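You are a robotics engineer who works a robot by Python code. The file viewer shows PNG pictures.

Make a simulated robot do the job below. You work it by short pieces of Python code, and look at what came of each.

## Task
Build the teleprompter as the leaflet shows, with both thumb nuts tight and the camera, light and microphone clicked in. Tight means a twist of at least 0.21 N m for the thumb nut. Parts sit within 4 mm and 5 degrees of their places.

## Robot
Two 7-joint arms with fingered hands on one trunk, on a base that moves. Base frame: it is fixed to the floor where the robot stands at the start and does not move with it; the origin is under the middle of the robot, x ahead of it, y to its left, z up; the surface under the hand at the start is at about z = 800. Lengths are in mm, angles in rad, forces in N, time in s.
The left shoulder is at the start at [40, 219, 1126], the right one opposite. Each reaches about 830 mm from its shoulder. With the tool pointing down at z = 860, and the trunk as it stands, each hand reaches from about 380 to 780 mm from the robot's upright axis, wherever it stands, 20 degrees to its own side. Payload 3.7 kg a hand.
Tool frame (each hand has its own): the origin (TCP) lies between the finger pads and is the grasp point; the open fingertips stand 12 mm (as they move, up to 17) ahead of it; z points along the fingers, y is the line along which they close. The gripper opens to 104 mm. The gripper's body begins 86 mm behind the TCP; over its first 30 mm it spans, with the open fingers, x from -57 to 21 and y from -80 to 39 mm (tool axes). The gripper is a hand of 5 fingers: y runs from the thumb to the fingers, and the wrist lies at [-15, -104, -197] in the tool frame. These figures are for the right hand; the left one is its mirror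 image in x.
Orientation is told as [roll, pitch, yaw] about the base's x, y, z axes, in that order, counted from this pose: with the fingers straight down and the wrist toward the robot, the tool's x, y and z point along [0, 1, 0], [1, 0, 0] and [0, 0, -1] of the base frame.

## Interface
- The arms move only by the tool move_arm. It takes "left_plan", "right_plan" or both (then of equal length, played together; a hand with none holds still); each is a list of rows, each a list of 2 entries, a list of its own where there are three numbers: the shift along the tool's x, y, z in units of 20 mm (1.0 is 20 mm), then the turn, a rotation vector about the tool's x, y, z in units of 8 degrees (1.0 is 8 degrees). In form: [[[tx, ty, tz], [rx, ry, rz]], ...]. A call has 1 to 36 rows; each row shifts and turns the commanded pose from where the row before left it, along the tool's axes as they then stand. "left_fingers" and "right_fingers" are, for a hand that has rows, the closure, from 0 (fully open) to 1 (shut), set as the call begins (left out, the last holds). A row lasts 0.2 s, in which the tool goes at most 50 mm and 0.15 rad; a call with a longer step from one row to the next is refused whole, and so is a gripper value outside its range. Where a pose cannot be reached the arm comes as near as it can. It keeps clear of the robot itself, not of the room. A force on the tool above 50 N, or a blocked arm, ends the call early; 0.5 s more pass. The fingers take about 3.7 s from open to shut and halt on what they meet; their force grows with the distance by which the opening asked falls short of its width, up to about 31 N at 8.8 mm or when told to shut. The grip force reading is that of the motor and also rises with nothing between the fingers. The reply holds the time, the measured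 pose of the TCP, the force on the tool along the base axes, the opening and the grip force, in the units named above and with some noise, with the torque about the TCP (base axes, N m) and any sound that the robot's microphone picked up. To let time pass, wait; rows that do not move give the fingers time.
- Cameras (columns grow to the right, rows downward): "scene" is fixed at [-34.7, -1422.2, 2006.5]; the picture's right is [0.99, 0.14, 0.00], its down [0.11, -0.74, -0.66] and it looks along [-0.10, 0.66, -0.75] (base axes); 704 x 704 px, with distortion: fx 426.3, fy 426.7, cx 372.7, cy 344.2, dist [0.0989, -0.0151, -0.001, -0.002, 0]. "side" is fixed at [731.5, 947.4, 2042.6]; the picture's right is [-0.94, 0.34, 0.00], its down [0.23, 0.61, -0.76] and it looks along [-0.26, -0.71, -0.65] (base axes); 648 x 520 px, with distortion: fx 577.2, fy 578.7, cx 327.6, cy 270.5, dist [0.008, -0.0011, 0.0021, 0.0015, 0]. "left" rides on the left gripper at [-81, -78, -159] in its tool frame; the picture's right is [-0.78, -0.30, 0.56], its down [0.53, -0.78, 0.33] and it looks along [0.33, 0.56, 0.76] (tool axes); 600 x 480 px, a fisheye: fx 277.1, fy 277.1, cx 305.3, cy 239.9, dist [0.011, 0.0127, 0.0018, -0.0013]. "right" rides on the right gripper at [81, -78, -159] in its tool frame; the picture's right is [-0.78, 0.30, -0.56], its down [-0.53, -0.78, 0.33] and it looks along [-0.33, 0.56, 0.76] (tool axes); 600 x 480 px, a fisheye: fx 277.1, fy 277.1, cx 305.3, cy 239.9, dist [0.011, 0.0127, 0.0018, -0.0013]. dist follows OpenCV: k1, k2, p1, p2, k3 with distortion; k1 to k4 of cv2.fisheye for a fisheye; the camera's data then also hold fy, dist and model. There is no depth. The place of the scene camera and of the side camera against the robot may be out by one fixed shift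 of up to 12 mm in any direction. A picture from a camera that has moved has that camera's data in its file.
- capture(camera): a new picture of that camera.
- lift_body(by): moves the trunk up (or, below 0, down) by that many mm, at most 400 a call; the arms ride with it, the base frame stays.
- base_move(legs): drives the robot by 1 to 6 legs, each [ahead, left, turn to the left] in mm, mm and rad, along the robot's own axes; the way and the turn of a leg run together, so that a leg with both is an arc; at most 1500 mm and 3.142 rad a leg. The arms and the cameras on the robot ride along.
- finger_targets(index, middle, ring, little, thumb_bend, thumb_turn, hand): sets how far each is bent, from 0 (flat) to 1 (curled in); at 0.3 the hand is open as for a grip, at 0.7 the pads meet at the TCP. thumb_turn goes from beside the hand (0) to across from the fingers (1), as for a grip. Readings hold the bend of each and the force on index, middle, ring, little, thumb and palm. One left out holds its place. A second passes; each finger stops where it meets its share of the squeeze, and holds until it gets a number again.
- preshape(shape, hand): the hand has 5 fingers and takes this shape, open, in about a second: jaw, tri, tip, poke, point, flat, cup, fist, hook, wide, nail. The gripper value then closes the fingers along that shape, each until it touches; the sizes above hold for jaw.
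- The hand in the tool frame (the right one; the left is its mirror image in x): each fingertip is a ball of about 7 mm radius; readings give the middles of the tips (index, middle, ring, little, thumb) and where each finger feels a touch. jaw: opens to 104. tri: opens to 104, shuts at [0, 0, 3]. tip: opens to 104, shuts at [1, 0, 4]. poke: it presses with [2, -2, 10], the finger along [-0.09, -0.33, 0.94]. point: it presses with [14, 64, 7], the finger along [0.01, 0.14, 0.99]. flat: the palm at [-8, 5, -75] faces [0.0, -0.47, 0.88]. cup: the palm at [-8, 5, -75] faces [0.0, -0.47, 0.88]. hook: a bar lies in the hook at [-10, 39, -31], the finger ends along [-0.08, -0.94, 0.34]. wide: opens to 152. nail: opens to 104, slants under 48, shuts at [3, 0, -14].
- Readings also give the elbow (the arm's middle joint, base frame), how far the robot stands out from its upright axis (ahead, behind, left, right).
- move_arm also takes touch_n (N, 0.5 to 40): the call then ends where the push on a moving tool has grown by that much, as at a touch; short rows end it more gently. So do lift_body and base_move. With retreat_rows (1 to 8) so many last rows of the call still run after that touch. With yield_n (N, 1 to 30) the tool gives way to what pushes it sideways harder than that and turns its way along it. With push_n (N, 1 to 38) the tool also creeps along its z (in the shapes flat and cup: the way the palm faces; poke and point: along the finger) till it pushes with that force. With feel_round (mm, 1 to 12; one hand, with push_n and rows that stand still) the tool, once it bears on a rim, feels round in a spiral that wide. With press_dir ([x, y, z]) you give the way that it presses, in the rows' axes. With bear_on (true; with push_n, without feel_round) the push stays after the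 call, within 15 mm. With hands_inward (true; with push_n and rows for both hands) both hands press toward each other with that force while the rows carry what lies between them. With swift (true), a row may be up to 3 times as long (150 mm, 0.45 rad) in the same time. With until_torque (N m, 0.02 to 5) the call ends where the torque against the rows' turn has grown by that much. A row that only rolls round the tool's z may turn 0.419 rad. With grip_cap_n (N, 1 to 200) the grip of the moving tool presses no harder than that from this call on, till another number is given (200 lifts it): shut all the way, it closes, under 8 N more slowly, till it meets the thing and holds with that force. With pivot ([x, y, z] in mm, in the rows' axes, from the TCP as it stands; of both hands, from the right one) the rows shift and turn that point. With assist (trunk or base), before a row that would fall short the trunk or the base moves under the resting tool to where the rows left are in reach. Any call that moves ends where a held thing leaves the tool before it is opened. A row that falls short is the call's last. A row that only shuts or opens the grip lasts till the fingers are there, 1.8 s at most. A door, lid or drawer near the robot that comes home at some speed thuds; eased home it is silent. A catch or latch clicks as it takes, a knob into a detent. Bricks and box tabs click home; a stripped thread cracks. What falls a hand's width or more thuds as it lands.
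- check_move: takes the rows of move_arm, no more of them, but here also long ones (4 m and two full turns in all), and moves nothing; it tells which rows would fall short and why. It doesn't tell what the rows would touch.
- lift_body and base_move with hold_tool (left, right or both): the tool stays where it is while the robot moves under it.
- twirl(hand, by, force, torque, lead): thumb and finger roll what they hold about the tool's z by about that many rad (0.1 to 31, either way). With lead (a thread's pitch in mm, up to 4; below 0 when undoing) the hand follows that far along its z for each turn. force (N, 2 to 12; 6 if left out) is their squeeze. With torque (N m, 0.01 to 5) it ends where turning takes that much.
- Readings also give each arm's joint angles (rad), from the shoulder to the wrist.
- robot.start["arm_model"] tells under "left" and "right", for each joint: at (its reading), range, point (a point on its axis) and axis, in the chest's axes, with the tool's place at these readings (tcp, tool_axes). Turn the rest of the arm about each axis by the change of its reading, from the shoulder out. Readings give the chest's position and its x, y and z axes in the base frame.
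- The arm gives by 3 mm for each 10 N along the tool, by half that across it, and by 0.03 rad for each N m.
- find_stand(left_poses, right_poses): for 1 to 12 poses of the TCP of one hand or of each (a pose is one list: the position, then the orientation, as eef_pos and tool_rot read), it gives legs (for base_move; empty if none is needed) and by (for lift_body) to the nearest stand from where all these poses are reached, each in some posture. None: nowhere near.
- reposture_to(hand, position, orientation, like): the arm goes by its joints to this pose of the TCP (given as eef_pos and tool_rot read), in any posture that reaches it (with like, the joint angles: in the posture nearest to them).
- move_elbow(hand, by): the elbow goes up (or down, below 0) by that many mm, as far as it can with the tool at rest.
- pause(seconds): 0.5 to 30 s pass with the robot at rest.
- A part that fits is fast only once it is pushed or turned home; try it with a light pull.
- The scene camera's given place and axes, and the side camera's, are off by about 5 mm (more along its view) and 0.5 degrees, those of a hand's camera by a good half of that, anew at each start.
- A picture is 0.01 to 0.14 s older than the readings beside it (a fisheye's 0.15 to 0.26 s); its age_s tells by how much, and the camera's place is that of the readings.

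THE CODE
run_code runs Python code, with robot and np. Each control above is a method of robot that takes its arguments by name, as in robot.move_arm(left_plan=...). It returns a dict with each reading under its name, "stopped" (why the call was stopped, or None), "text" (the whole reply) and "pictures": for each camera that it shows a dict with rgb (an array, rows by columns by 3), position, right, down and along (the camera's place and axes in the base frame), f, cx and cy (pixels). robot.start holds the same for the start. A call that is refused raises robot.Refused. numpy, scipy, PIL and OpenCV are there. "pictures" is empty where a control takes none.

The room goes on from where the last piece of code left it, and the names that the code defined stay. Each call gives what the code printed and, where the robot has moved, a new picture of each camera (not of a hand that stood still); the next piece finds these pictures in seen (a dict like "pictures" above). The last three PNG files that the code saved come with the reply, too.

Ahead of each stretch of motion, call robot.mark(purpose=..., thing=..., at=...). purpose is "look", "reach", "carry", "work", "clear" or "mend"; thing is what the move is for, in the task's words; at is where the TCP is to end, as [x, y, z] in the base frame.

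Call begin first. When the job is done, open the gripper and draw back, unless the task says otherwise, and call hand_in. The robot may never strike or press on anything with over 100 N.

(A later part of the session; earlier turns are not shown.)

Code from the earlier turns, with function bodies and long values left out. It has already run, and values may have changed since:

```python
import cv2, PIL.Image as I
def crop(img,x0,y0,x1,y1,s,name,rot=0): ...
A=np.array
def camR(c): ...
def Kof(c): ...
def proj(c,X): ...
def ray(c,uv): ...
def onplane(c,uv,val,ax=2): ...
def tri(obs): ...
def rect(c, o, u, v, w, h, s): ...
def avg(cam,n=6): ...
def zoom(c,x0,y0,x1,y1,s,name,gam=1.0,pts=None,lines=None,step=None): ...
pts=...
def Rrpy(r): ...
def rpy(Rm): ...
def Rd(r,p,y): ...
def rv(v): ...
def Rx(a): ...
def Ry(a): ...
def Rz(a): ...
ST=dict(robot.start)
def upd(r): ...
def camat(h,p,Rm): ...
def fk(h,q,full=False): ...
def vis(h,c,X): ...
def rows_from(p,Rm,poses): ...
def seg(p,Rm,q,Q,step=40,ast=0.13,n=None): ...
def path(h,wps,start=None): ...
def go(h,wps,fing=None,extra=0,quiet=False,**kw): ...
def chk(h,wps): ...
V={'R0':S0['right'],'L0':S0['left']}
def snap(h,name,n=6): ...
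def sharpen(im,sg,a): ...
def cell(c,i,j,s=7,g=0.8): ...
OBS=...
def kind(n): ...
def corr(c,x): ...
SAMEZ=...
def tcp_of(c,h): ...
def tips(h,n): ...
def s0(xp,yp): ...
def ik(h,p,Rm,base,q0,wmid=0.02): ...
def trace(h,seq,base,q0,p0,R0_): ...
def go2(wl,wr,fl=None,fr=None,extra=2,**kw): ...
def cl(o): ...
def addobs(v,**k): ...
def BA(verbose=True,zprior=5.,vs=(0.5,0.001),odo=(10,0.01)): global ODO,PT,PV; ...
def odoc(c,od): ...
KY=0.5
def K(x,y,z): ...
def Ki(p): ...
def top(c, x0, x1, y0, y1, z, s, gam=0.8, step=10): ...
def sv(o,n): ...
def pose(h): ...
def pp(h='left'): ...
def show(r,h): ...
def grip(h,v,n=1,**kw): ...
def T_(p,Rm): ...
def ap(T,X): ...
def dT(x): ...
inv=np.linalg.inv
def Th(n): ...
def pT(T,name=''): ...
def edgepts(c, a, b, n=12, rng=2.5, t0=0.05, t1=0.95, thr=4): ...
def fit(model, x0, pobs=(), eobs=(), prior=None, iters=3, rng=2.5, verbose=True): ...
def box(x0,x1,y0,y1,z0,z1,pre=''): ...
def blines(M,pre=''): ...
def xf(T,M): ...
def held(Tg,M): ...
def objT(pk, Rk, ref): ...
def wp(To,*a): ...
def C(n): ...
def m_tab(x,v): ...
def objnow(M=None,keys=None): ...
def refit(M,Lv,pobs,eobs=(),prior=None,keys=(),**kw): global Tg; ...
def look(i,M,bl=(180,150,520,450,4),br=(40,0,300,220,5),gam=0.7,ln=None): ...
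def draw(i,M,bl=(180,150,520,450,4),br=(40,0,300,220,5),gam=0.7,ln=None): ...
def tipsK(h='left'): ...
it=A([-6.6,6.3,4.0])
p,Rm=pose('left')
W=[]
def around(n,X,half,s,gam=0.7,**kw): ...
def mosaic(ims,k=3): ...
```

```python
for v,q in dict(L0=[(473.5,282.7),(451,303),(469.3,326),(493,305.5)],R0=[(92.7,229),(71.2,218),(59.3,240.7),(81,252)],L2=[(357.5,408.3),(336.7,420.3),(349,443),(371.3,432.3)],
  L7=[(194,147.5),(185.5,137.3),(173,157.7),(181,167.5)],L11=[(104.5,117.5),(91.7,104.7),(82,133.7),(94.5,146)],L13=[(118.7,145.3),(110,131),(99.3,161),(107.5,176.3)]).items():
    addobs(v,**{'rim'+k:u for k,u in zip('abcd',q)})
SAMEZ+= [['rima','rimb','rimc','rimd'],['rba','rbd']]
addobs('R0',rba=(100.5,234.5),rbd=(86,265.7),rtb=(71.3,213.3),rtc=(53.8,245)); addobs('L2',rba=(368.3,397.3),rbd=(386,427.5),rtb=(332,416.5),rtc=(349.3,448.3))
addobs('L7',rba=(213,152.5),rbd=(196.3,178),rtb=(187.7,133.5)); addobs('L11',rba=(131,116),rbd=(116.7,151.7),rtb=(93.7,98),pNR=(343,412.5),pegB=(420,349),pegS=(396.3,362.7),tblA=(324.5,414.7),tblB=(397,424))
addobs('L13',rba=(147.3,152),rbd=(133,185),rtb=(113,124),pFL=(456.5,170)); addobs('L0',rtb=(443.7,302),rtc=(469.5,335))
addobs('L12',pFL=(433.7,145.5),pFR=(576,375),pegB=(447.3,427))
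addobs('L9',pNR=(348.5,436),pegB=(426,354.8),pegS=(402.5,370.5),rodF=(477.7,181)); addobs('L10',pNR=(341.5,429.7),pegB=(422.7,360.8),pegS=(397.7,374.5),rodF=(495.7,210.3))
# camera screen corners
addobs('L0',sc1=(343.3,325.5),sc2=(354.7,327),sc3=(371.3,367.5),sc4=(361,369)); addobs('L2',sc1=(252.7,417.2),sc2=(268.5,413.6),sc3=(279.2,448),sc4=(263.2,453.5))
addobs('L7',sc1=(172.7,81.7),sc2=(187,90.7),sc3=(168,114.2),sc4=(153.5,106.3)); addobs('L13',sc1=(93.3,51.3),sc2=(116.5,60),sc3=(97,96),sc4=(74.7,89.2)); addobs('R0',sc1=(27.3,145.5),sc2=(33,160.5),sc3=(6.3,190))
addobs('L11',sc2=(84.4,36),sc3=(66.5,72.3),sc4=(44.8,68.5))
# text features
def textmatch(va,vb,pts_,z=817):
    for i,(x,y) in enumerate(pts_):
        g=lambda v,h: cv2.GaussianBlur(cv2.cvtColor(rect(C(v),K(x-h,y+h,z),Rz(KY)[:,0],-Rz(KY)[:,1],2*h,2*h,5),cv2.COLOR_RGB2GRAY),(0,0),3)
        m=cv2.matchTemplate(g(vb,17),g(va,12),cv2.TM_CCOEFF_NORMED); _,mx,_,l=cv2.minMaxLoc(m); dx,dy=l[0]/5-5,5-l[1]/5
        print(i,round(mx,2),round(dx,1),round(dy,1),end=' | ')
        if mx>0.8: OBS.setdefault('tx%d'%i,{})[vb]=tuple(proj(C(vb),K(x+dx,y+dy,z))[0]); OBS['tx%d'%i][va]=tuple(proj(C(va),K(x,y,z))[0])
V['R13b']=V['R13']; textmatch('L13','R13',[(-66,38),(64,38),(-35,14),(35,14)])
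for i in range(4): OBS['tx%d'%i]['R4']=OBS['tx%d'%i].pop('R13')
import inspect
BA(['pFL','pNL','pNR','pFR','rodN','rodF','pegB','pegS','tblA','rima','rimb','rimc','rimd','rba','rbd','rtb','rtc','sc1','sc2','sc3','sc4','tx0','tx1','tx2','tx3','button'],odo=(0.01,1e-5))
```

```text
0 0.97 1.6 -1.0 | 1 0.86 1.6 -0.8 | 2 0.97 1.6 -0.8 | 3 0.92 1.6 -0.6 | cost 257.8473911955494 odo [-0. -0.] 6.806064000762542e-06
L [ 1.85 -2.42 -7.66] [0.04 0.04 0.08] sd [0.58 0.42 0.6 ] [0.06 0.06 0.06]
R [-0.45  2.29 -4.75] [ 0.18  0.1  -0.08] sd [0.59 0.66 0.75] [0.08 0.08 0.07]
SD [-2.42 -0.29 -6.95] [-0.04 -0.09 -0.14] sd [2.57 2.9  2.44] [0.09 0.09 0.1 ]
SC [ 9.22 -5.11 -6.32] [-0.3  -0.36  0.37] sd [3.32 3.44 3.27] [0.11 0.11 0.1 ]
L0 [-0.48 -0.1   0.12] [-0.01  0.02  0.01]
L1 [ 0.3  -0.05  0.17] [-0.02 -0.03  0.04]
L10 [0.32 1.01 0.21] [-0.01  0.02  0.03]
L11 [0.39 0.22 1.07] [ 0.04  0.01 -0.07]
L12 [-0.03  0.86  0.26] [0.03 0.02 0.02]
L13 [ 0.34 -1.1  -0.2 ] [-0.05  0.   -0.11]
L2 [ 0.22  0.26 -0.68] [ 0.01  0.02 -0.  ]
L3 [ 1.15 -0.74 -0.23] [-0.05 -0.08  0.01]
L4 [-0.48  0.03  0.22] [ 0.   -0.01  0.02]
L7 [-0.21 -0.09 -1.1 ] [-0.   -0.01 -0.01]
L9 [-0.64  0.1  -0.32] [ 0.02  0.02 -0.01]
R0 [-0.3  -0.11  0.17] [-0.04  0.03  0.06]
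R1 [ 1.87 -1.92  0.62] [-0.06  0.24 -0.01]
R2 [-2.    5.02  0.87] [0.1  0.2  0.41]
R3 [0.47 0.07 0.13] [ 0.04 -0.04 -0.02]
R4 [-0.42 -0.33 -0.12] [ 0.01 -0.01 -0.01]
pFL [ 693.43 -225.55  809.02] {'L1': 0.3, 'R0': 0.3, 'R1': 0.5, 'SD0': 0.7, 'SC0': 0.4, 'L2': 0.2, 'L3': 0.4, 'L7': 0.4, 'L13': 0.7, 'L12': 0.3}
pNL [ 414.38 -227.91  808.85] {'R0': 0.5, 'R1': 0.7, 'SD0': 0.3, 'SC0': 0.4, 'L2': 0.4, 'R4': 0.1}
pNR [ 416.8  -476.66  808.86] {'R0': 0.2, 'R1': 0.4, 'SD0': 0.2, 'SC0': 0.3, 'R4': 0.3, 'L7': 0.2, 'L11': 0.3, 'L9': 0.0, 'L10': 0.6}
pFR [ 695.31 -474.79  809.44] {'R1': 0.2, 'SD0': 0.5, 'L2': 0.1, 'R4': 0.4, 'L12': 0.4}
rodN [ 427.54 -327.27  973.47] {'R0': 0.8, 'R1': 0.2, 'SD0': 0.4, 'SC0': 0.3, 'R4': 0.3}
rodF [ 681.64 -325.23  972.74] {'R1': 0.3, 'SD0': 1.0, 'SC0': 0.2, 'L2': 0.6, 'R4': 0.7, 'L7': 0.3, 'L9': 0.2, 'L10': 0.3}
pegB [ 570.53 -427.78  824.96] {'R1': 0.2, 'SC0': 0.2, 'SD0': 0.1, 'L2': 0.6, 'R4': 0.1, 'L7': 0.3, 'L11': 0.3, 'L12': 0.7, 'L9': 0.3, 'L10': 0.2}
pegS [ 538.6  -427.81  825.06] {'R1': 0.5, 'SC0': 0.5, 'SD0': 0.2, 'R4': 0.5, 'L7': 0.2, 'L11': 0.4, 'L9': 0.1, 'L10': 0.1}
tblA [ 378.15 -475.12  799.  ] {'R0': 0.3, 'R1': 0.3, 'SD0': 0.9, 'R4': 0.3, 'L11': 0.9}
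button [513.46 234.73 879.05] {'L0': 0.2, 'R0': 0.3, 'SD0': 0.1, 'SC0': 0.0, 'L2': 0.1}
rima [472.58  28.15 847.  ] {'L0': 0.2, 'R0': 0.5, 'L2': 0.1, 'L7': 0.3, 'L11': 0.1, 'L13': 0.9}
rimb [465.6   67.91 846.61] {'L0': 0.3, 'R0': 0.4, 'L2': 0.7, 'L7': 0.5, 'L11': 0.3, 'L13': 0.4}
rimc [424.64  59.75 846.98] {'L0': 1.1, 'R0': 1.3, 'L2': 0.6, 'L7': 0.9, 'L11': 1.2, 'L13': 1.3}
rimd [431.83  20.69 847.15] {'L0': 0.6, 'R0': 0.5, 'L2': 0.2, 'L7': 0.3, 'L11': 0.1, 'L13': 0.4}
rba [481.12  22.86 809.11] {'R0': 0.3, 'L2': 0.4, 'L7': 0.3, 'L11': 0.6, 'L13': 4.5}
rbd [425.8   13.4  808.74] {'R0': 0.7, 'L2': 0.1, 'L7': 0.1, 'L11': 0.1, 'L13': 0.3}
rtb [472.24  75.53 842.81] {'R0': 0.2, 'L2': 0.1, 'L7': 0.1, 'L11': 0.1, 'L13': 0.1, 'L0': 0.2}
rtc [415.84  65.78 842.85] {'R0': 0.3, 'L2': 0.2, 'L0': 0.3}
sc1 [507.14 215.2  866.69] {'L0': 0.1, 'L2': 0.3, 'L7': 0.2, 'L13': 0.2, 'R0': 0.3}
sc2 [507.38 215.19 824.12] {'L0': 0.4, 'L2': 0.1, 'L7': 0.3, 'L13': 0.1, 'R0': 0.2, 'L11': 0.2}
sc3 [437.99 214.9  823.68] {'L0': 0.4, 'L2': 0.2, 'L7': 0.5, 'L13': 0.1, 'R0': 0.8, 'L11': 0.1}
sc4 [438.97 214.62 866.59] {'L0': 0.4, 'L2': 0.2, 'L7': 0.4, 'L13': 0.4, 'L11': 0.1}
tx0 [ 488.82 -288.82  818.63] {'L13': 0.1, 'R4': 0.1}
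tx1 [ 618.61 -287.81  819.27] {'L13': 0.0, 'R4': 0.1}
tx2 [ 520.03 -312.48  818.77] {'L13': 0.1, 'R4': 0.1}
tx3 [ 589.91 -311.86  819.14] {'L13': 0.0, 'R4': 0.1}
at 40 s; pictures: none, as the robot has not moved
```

```python
del OBS['rba']['L13']
KO=A([554.2,-326.0,0]); TK=T_(KO,Rz(KY))
Tr0=T_([448.7,44.4,808.7],Rz(9.7))
Q=Rd(0,0,96); pg=A([448.7,44.4,838.5])-Q@A([5,0,0])
p,Rm=pose('left')
W=[(p+[-5,25,45],Rx(6)@Rm),(pg+[0,0,55],Q),(pg,Q,20)]
def chk(h,W,start=None):
    ps=path(h,W,start) if False else [(A(w[0],float),w[1]) for w in W]
    r=robot.check_move(**{h+'_plan':rows_from(*pose(h),ps)}); print(r['text'].split('left fingertips')[0]); return 'every row' in r['text']
chk('left',W)
chk('left',W+[(pg+[0,0,60],Q),([554,-150,930],Rd(0,0,10)),(K(0,0,900),Rd(0,0,-70)),(K(-5,-101.8,840),Rd(0,0,-93))])
print(ST['left_joint angles'],ST['chest position'])
B=A(list(ST['chest position'])+[0])
trace('left',[('a',pg+[0,0,55],Q),('b',pg,Q),('c',[554,-150,930],Rd(0,0,10)),('d',K(0,0,900),Rd(0,0,-70)),('e',K(-5,-101.8,840),Rd(0,0,-93))],B,ST['left_joint angles'],p,Rm)
```

```text
every row is in reach

every row is in reach

[1.354, 0.18, -1.702, 1.374, 1.354, -1.541, 2.697] [89.0, -224.4, 1188.2]
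a            [ 1.56  0.78 -1.91  2.09  1.3  -1.91  3.  ] err 0.1 0.1 worst 0.1 margin 0.00 elbow [ 364.  206. 1180.]
b            [ 1.4   0.76 -1.91  2.01  1.16 -1.86  3.  ] err 0.0 0.1 worst 0.1 margin 0.00 elbow [ 365.  200. 1141.]
c            [ 1.58  0.51 -1.8   2.02  0.84 -1.48  1.79] err 0.0 0.0 worst 0.0 margin 0.50 elbow [ 414.  132. 1188.]
d            [ 1.2   0.23 -1.37  1.52  1.19 -1.01  0.02] err 0.0 0.0 worst 0.0 margin 0.63 elbow [ 420.   48. 1078.]
e            [ 1.18 -0.17 -1.46  0.89  1.57 -0.94 -0.71] err 0.0 0.0 worst 0.0 margin 0.23 elbow [ 414.  -79. 1075.]
at 40 s; pictures: scene, side
```

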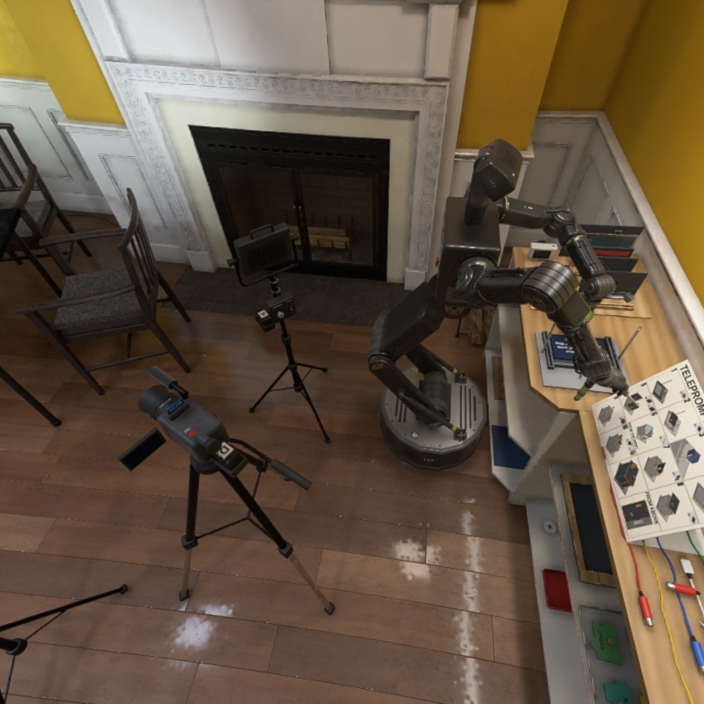

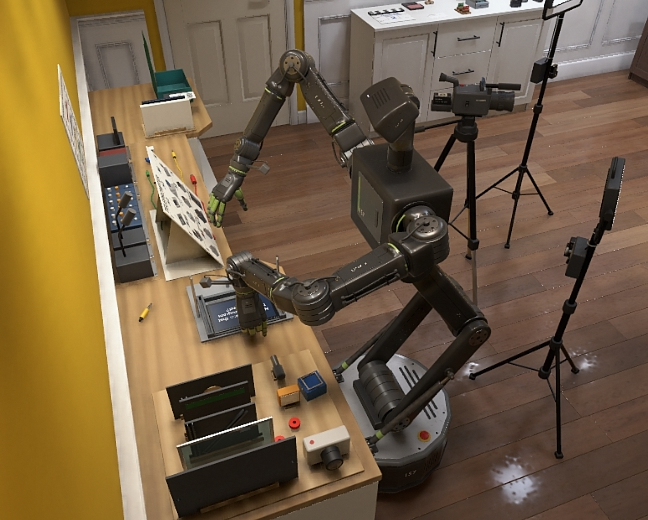

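```python
robot.mark(purpose='reach',thing='blue riser',at=list(pg))
r=go('left',W[:2],fing=cl(78),extra=1); pp()
r=go('left',W[2:],extra=2); pp(); print(r['left_fingertips'])
snap('left','L14')
RIS=box(-28.2,28.2,-26.6,26.6,0,34); RIS.update({'rim'+k:A([a*20.6,b*20.2,38.2]) for k,a,b in (('a',1,-1),('b',1,1),('c',-1,1),('d',-1,-1))})
zoom(C('L14'),230,190,430,390,6,'a.png',0.7,pts=A(list(xf(Tr0,RIS).values())));
```

```text
t 42.2 stop None | pos [454.4  42.  894. ] rpy [-0.17  0.06 96.26] F [-0.2  0.1 -0.3] T [ 0.02  0.02 -0.01] open 75.7 grip 0.0 ff [0.  0.  0.  0.  0.1 0. ]
left cam-pose [453.89  42.93 892.87] [-0.13  0.04 96.14] kit [-97.09 369.79 892.87] q [ 1.55  0.78 -1.89  2.09  1.3  -1.93  3.01]
t 43.4 stop None | pos [452.2  45.  837.9] rpy [-0.17  0.06 96.26] F [ 0.27 -0.07  0.11] T [ 0.   -0.01  0.  ] open 75.7 grip 0.2 ff [0. 0. 0. 0. 0. 0.]
left cam-pose [452.63  43.96 837.64] [-0.1   0.02 96.28] kit [-98.33 370.83 837.64] q [ 1.41  0.75 -1.92  2.02  1.17 -1.86  3.02]
[[-6.2, 45.9, 4.0], [12.0, 46.2, 3.8], [27.9, 46.0, 1.4], [42.9, 47.8, -13.5], [0.1, -47.2, 3.0]]
at 43 s; pictures: scene, left, side, a.png
```

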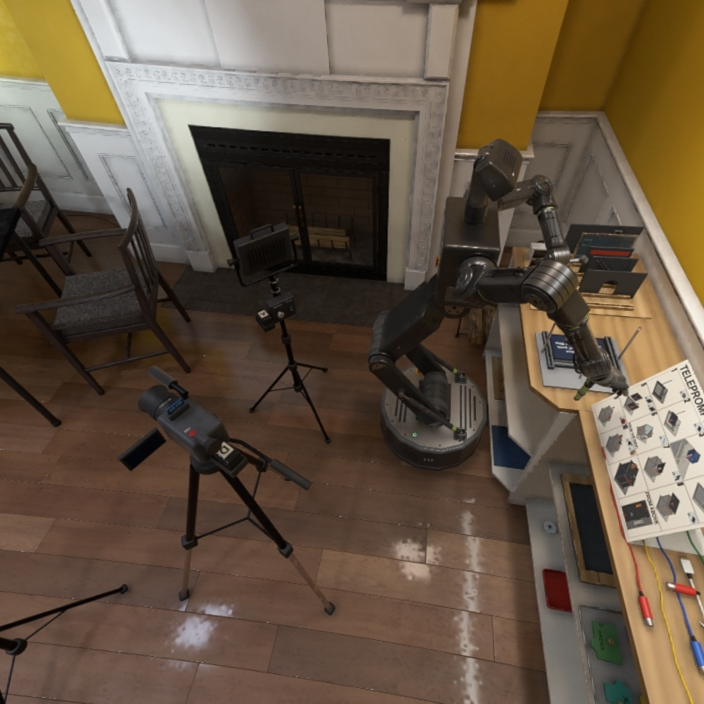

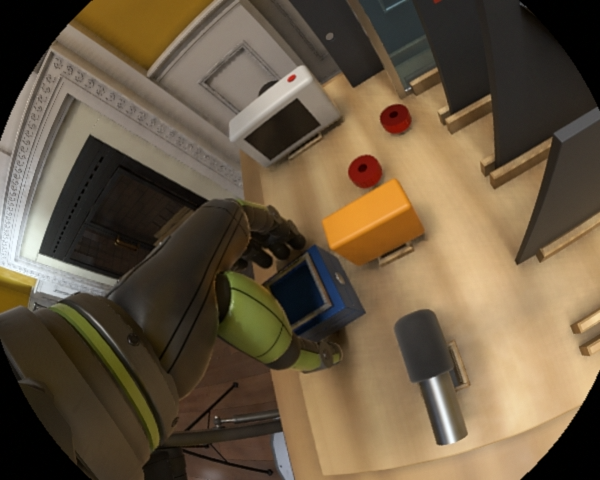

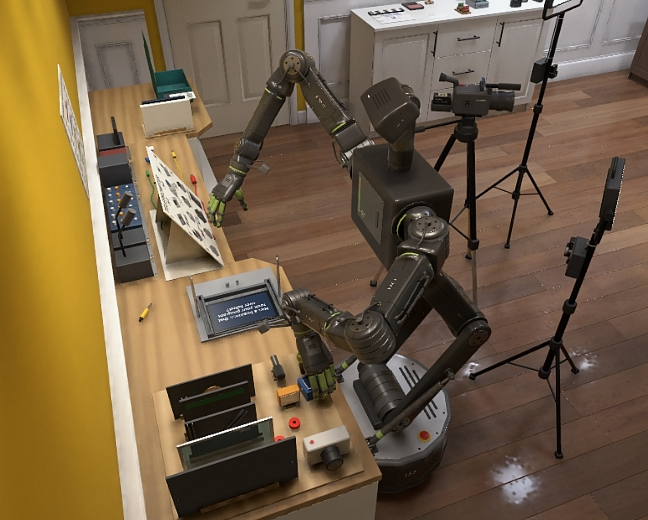

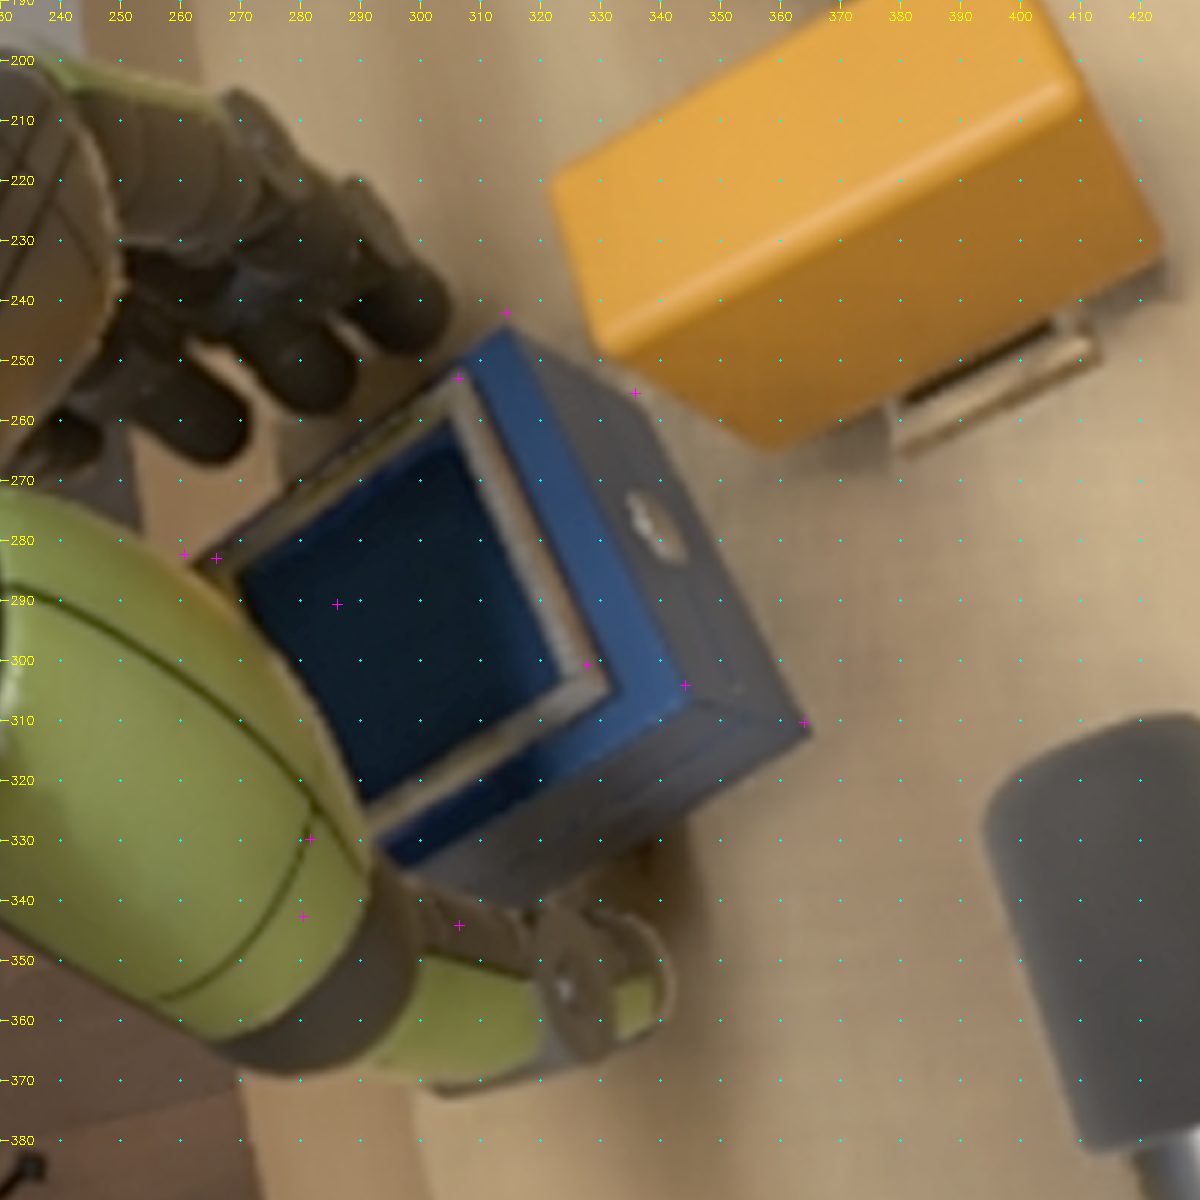

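```python
addobs('L14',rima=(327.3,303.7),rimb=(306.3,255.3),rimc=(265.7,284.7),rba=(365.7,312.3),rtb=(314.5,243.7))
r=grip('left',1.0,2,grip_cap_n=20); print(r['left_fingertips']); p,Rm=pp()
Tg=inv(T_(p,Rm))@Tr0
To=objT([0,-101.8,840],Rz(180),[0,0,0])
robot.mark(purpose='carry',thing='blue riser',at=list(wp(To)[0]-[0,0,30]))
W=[(p+[0,-3,25],Rm,15),(p+[5,-25,75],Rd(0,0,88)),([545,-170,930],Rd(0,0,10),45,0.14),(K(0,-20,900),Rd(0,0,-65),45,0.14),wp(To,30,0.11)]
r=go('left',W,extra=3); print(r['left_fingertips']); objnow()
look(15,RIS,bl=(240,210,440,410,6),br=(110,80,290,240,7))
```

```text
t 45.3 stop None | pos [452.   44.8 837.9] rpy [-0.17  0.06 96.26] F [ 0.17 -0.01 -0.08] T [-0.04 -0.01  0.02] open 46.8 grip 20.0 ff [10.7  5.2  3.1  0.1 19.2  0.1]
    left_touch: [[-6.0, 27.7, 4.6], [11.3, 26.6, 4.2], [26.8, 24.4, 0.6], -, [-0.6, -27.7, 3.0]]
[[-6.2, 32.1, 3.4], [11.2, 31.1, 3.9], [26.8, 30.3, 0.7], [43.0, 28.5, -11.4], [-1.2, -32.4, 2.1]]
left cam-pose [452.42  43.84 837.74] [-0.07  0.04 96.24] kit [-98.55 370.71 837.74] q [ 1.41  0.75 -1.92  2.02  1.17 -1.86  3.02]
t 52.5 stop None | pos [ 550.2 -425.4  869. ] rpy [ -0.23   0.23 -92.99] F [-0.01 -0.15 -2.18] T [-0.01  0.01 -0.01] open 45.5 grip 19.8 ff [10.6  5.9  2.7  0.  19.2  0. ]
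    left_touch: [[-5.6, 27.9, 3.9], [10.0, 26.2, 4.3], [27.3, 25.5, 0.3], -, [0.7, -27.5, 3.3]]
[[-6.2, 32.1, 3.4], [10.1, 31.5, 4.3], [27.8, 29.8, 0.3], [43.0, 28.5, -11.4], [0.7, -31.2, 3.6]]
obj(kit) [  -0.71 -100.62  840.62] xyz deg [ -0.12  -0.08 179.99]
at 53 s; pictures: scene, left, side, a.png, b.png
```

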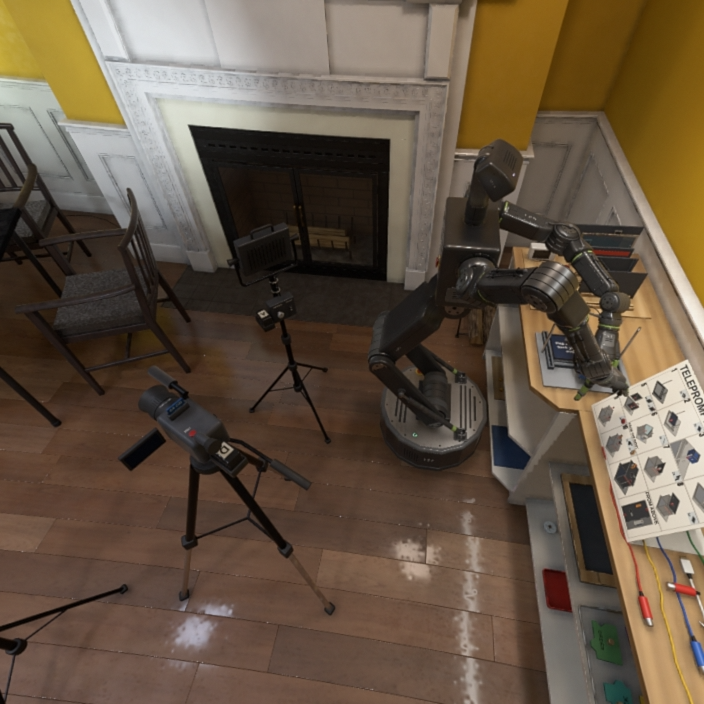

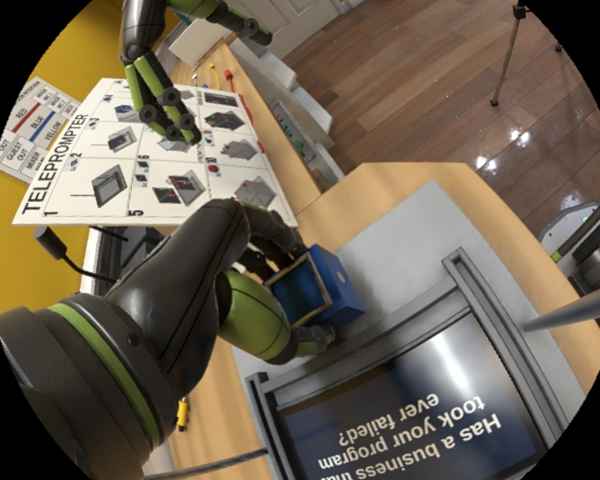

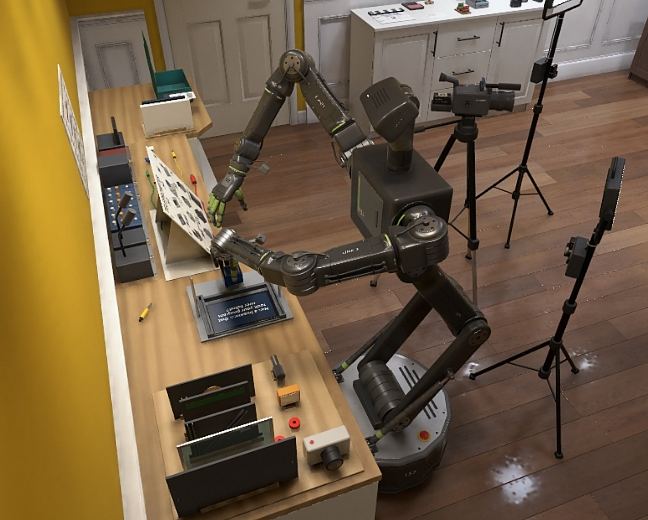

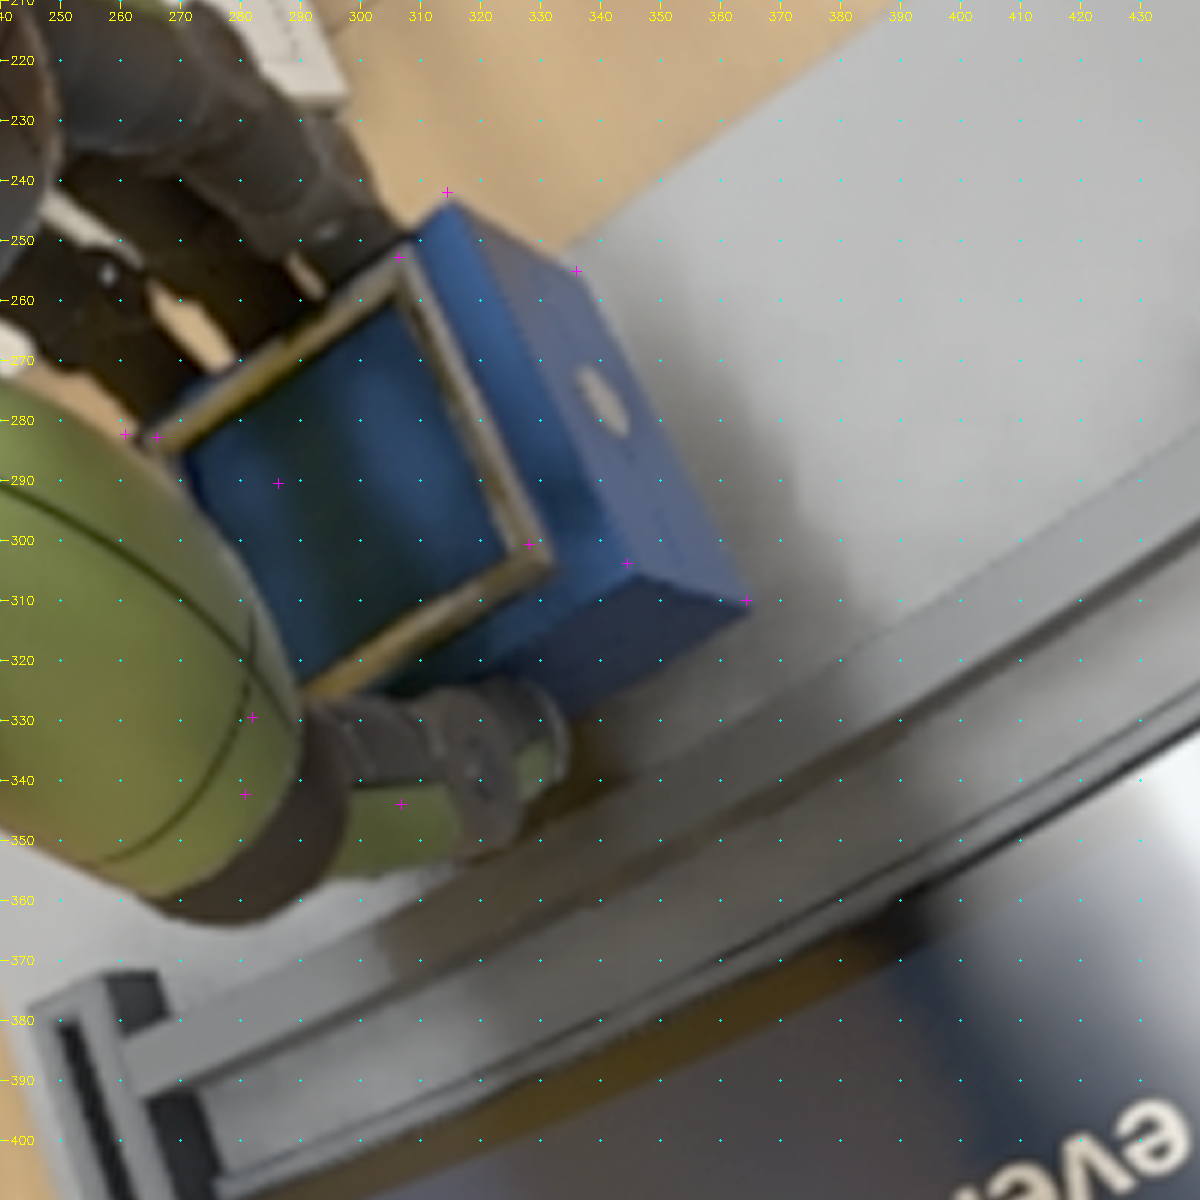

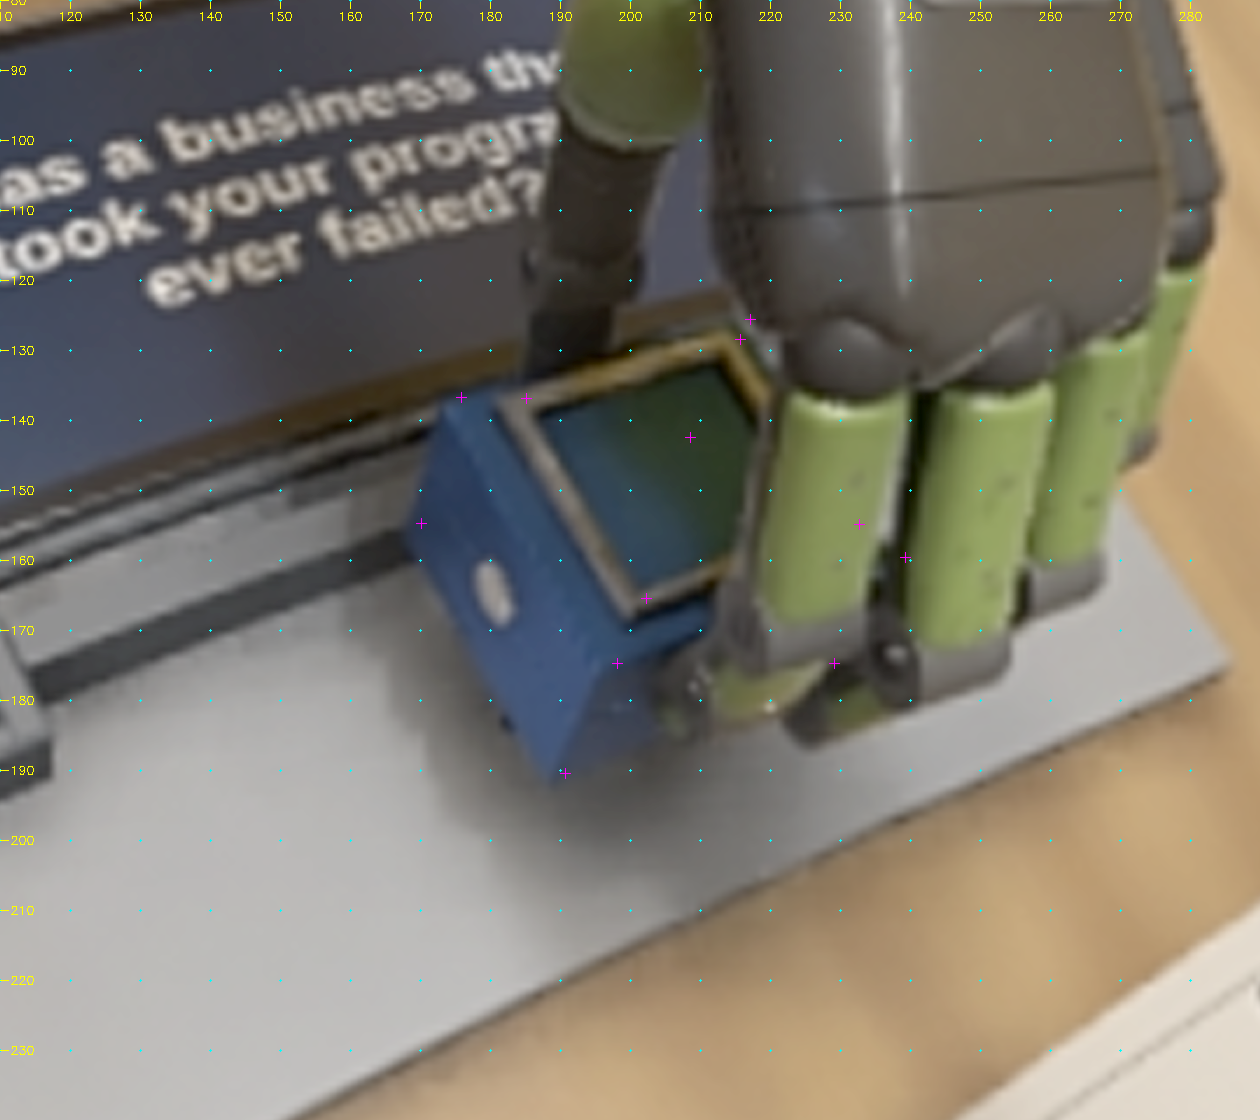

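```python
refit(RIS,'L15',[('L15','+++',(315,243)),('L15','+--',(365.5,311.5)),('L15','+-+',(346,305.7)),('L15','++-',(336.3,256.3)),('L15','rima',(329,303)),('L15','rimb',(307,254)),('L15','rimc',(266.5,283.7)),
 ('R15','+-+',(173.3,137.3)),('R15','+--',(167.5,156)),('R15','++-',(188.7,192.7)),('R15','rima',(183.3,138)),('R15','rimb',(200.3,166.7)),('R15','rimd',(213.7,129))],keys=['+--','++-','---','-+-'])
print(Ki(PT['pegB']),Ki(PT['pegS']))
sv(top(C('L15'),-145,145,-160,100,825,5),'a.png')
sv(top(C('R15'),-145,145,-160,100,825,5),'b.png')
```

```text
pt res [0.8, 1.1, 0.6, 1.0, 1.5, 1.0, 1.4, 1.7, 2.1, 2.5, 1.2, 1.8, 1.0]
sd [0.199, 0.21, 0.24, 0.005, 0.006, 0.004]
in hand [ 3.36  0.66 30.67] xyz deg [-179.09    0.24  176.5 ]
kit [  -1.   -100.28  838.99] xyz deg [   0.75   -0.39 -179.97]
{'+--': [-29.2, -73.7, 838.8], '++-': [-29.2, -126.9, 839.5], '---': [27.2, -73.7, 838.4], '-+-': [27.2, -126.9, 839.1]}
[  15.44 -101.91  824.96] [ -16.49 -101.67  825.06]
at 53 s; pictures: a.png, b.png
```

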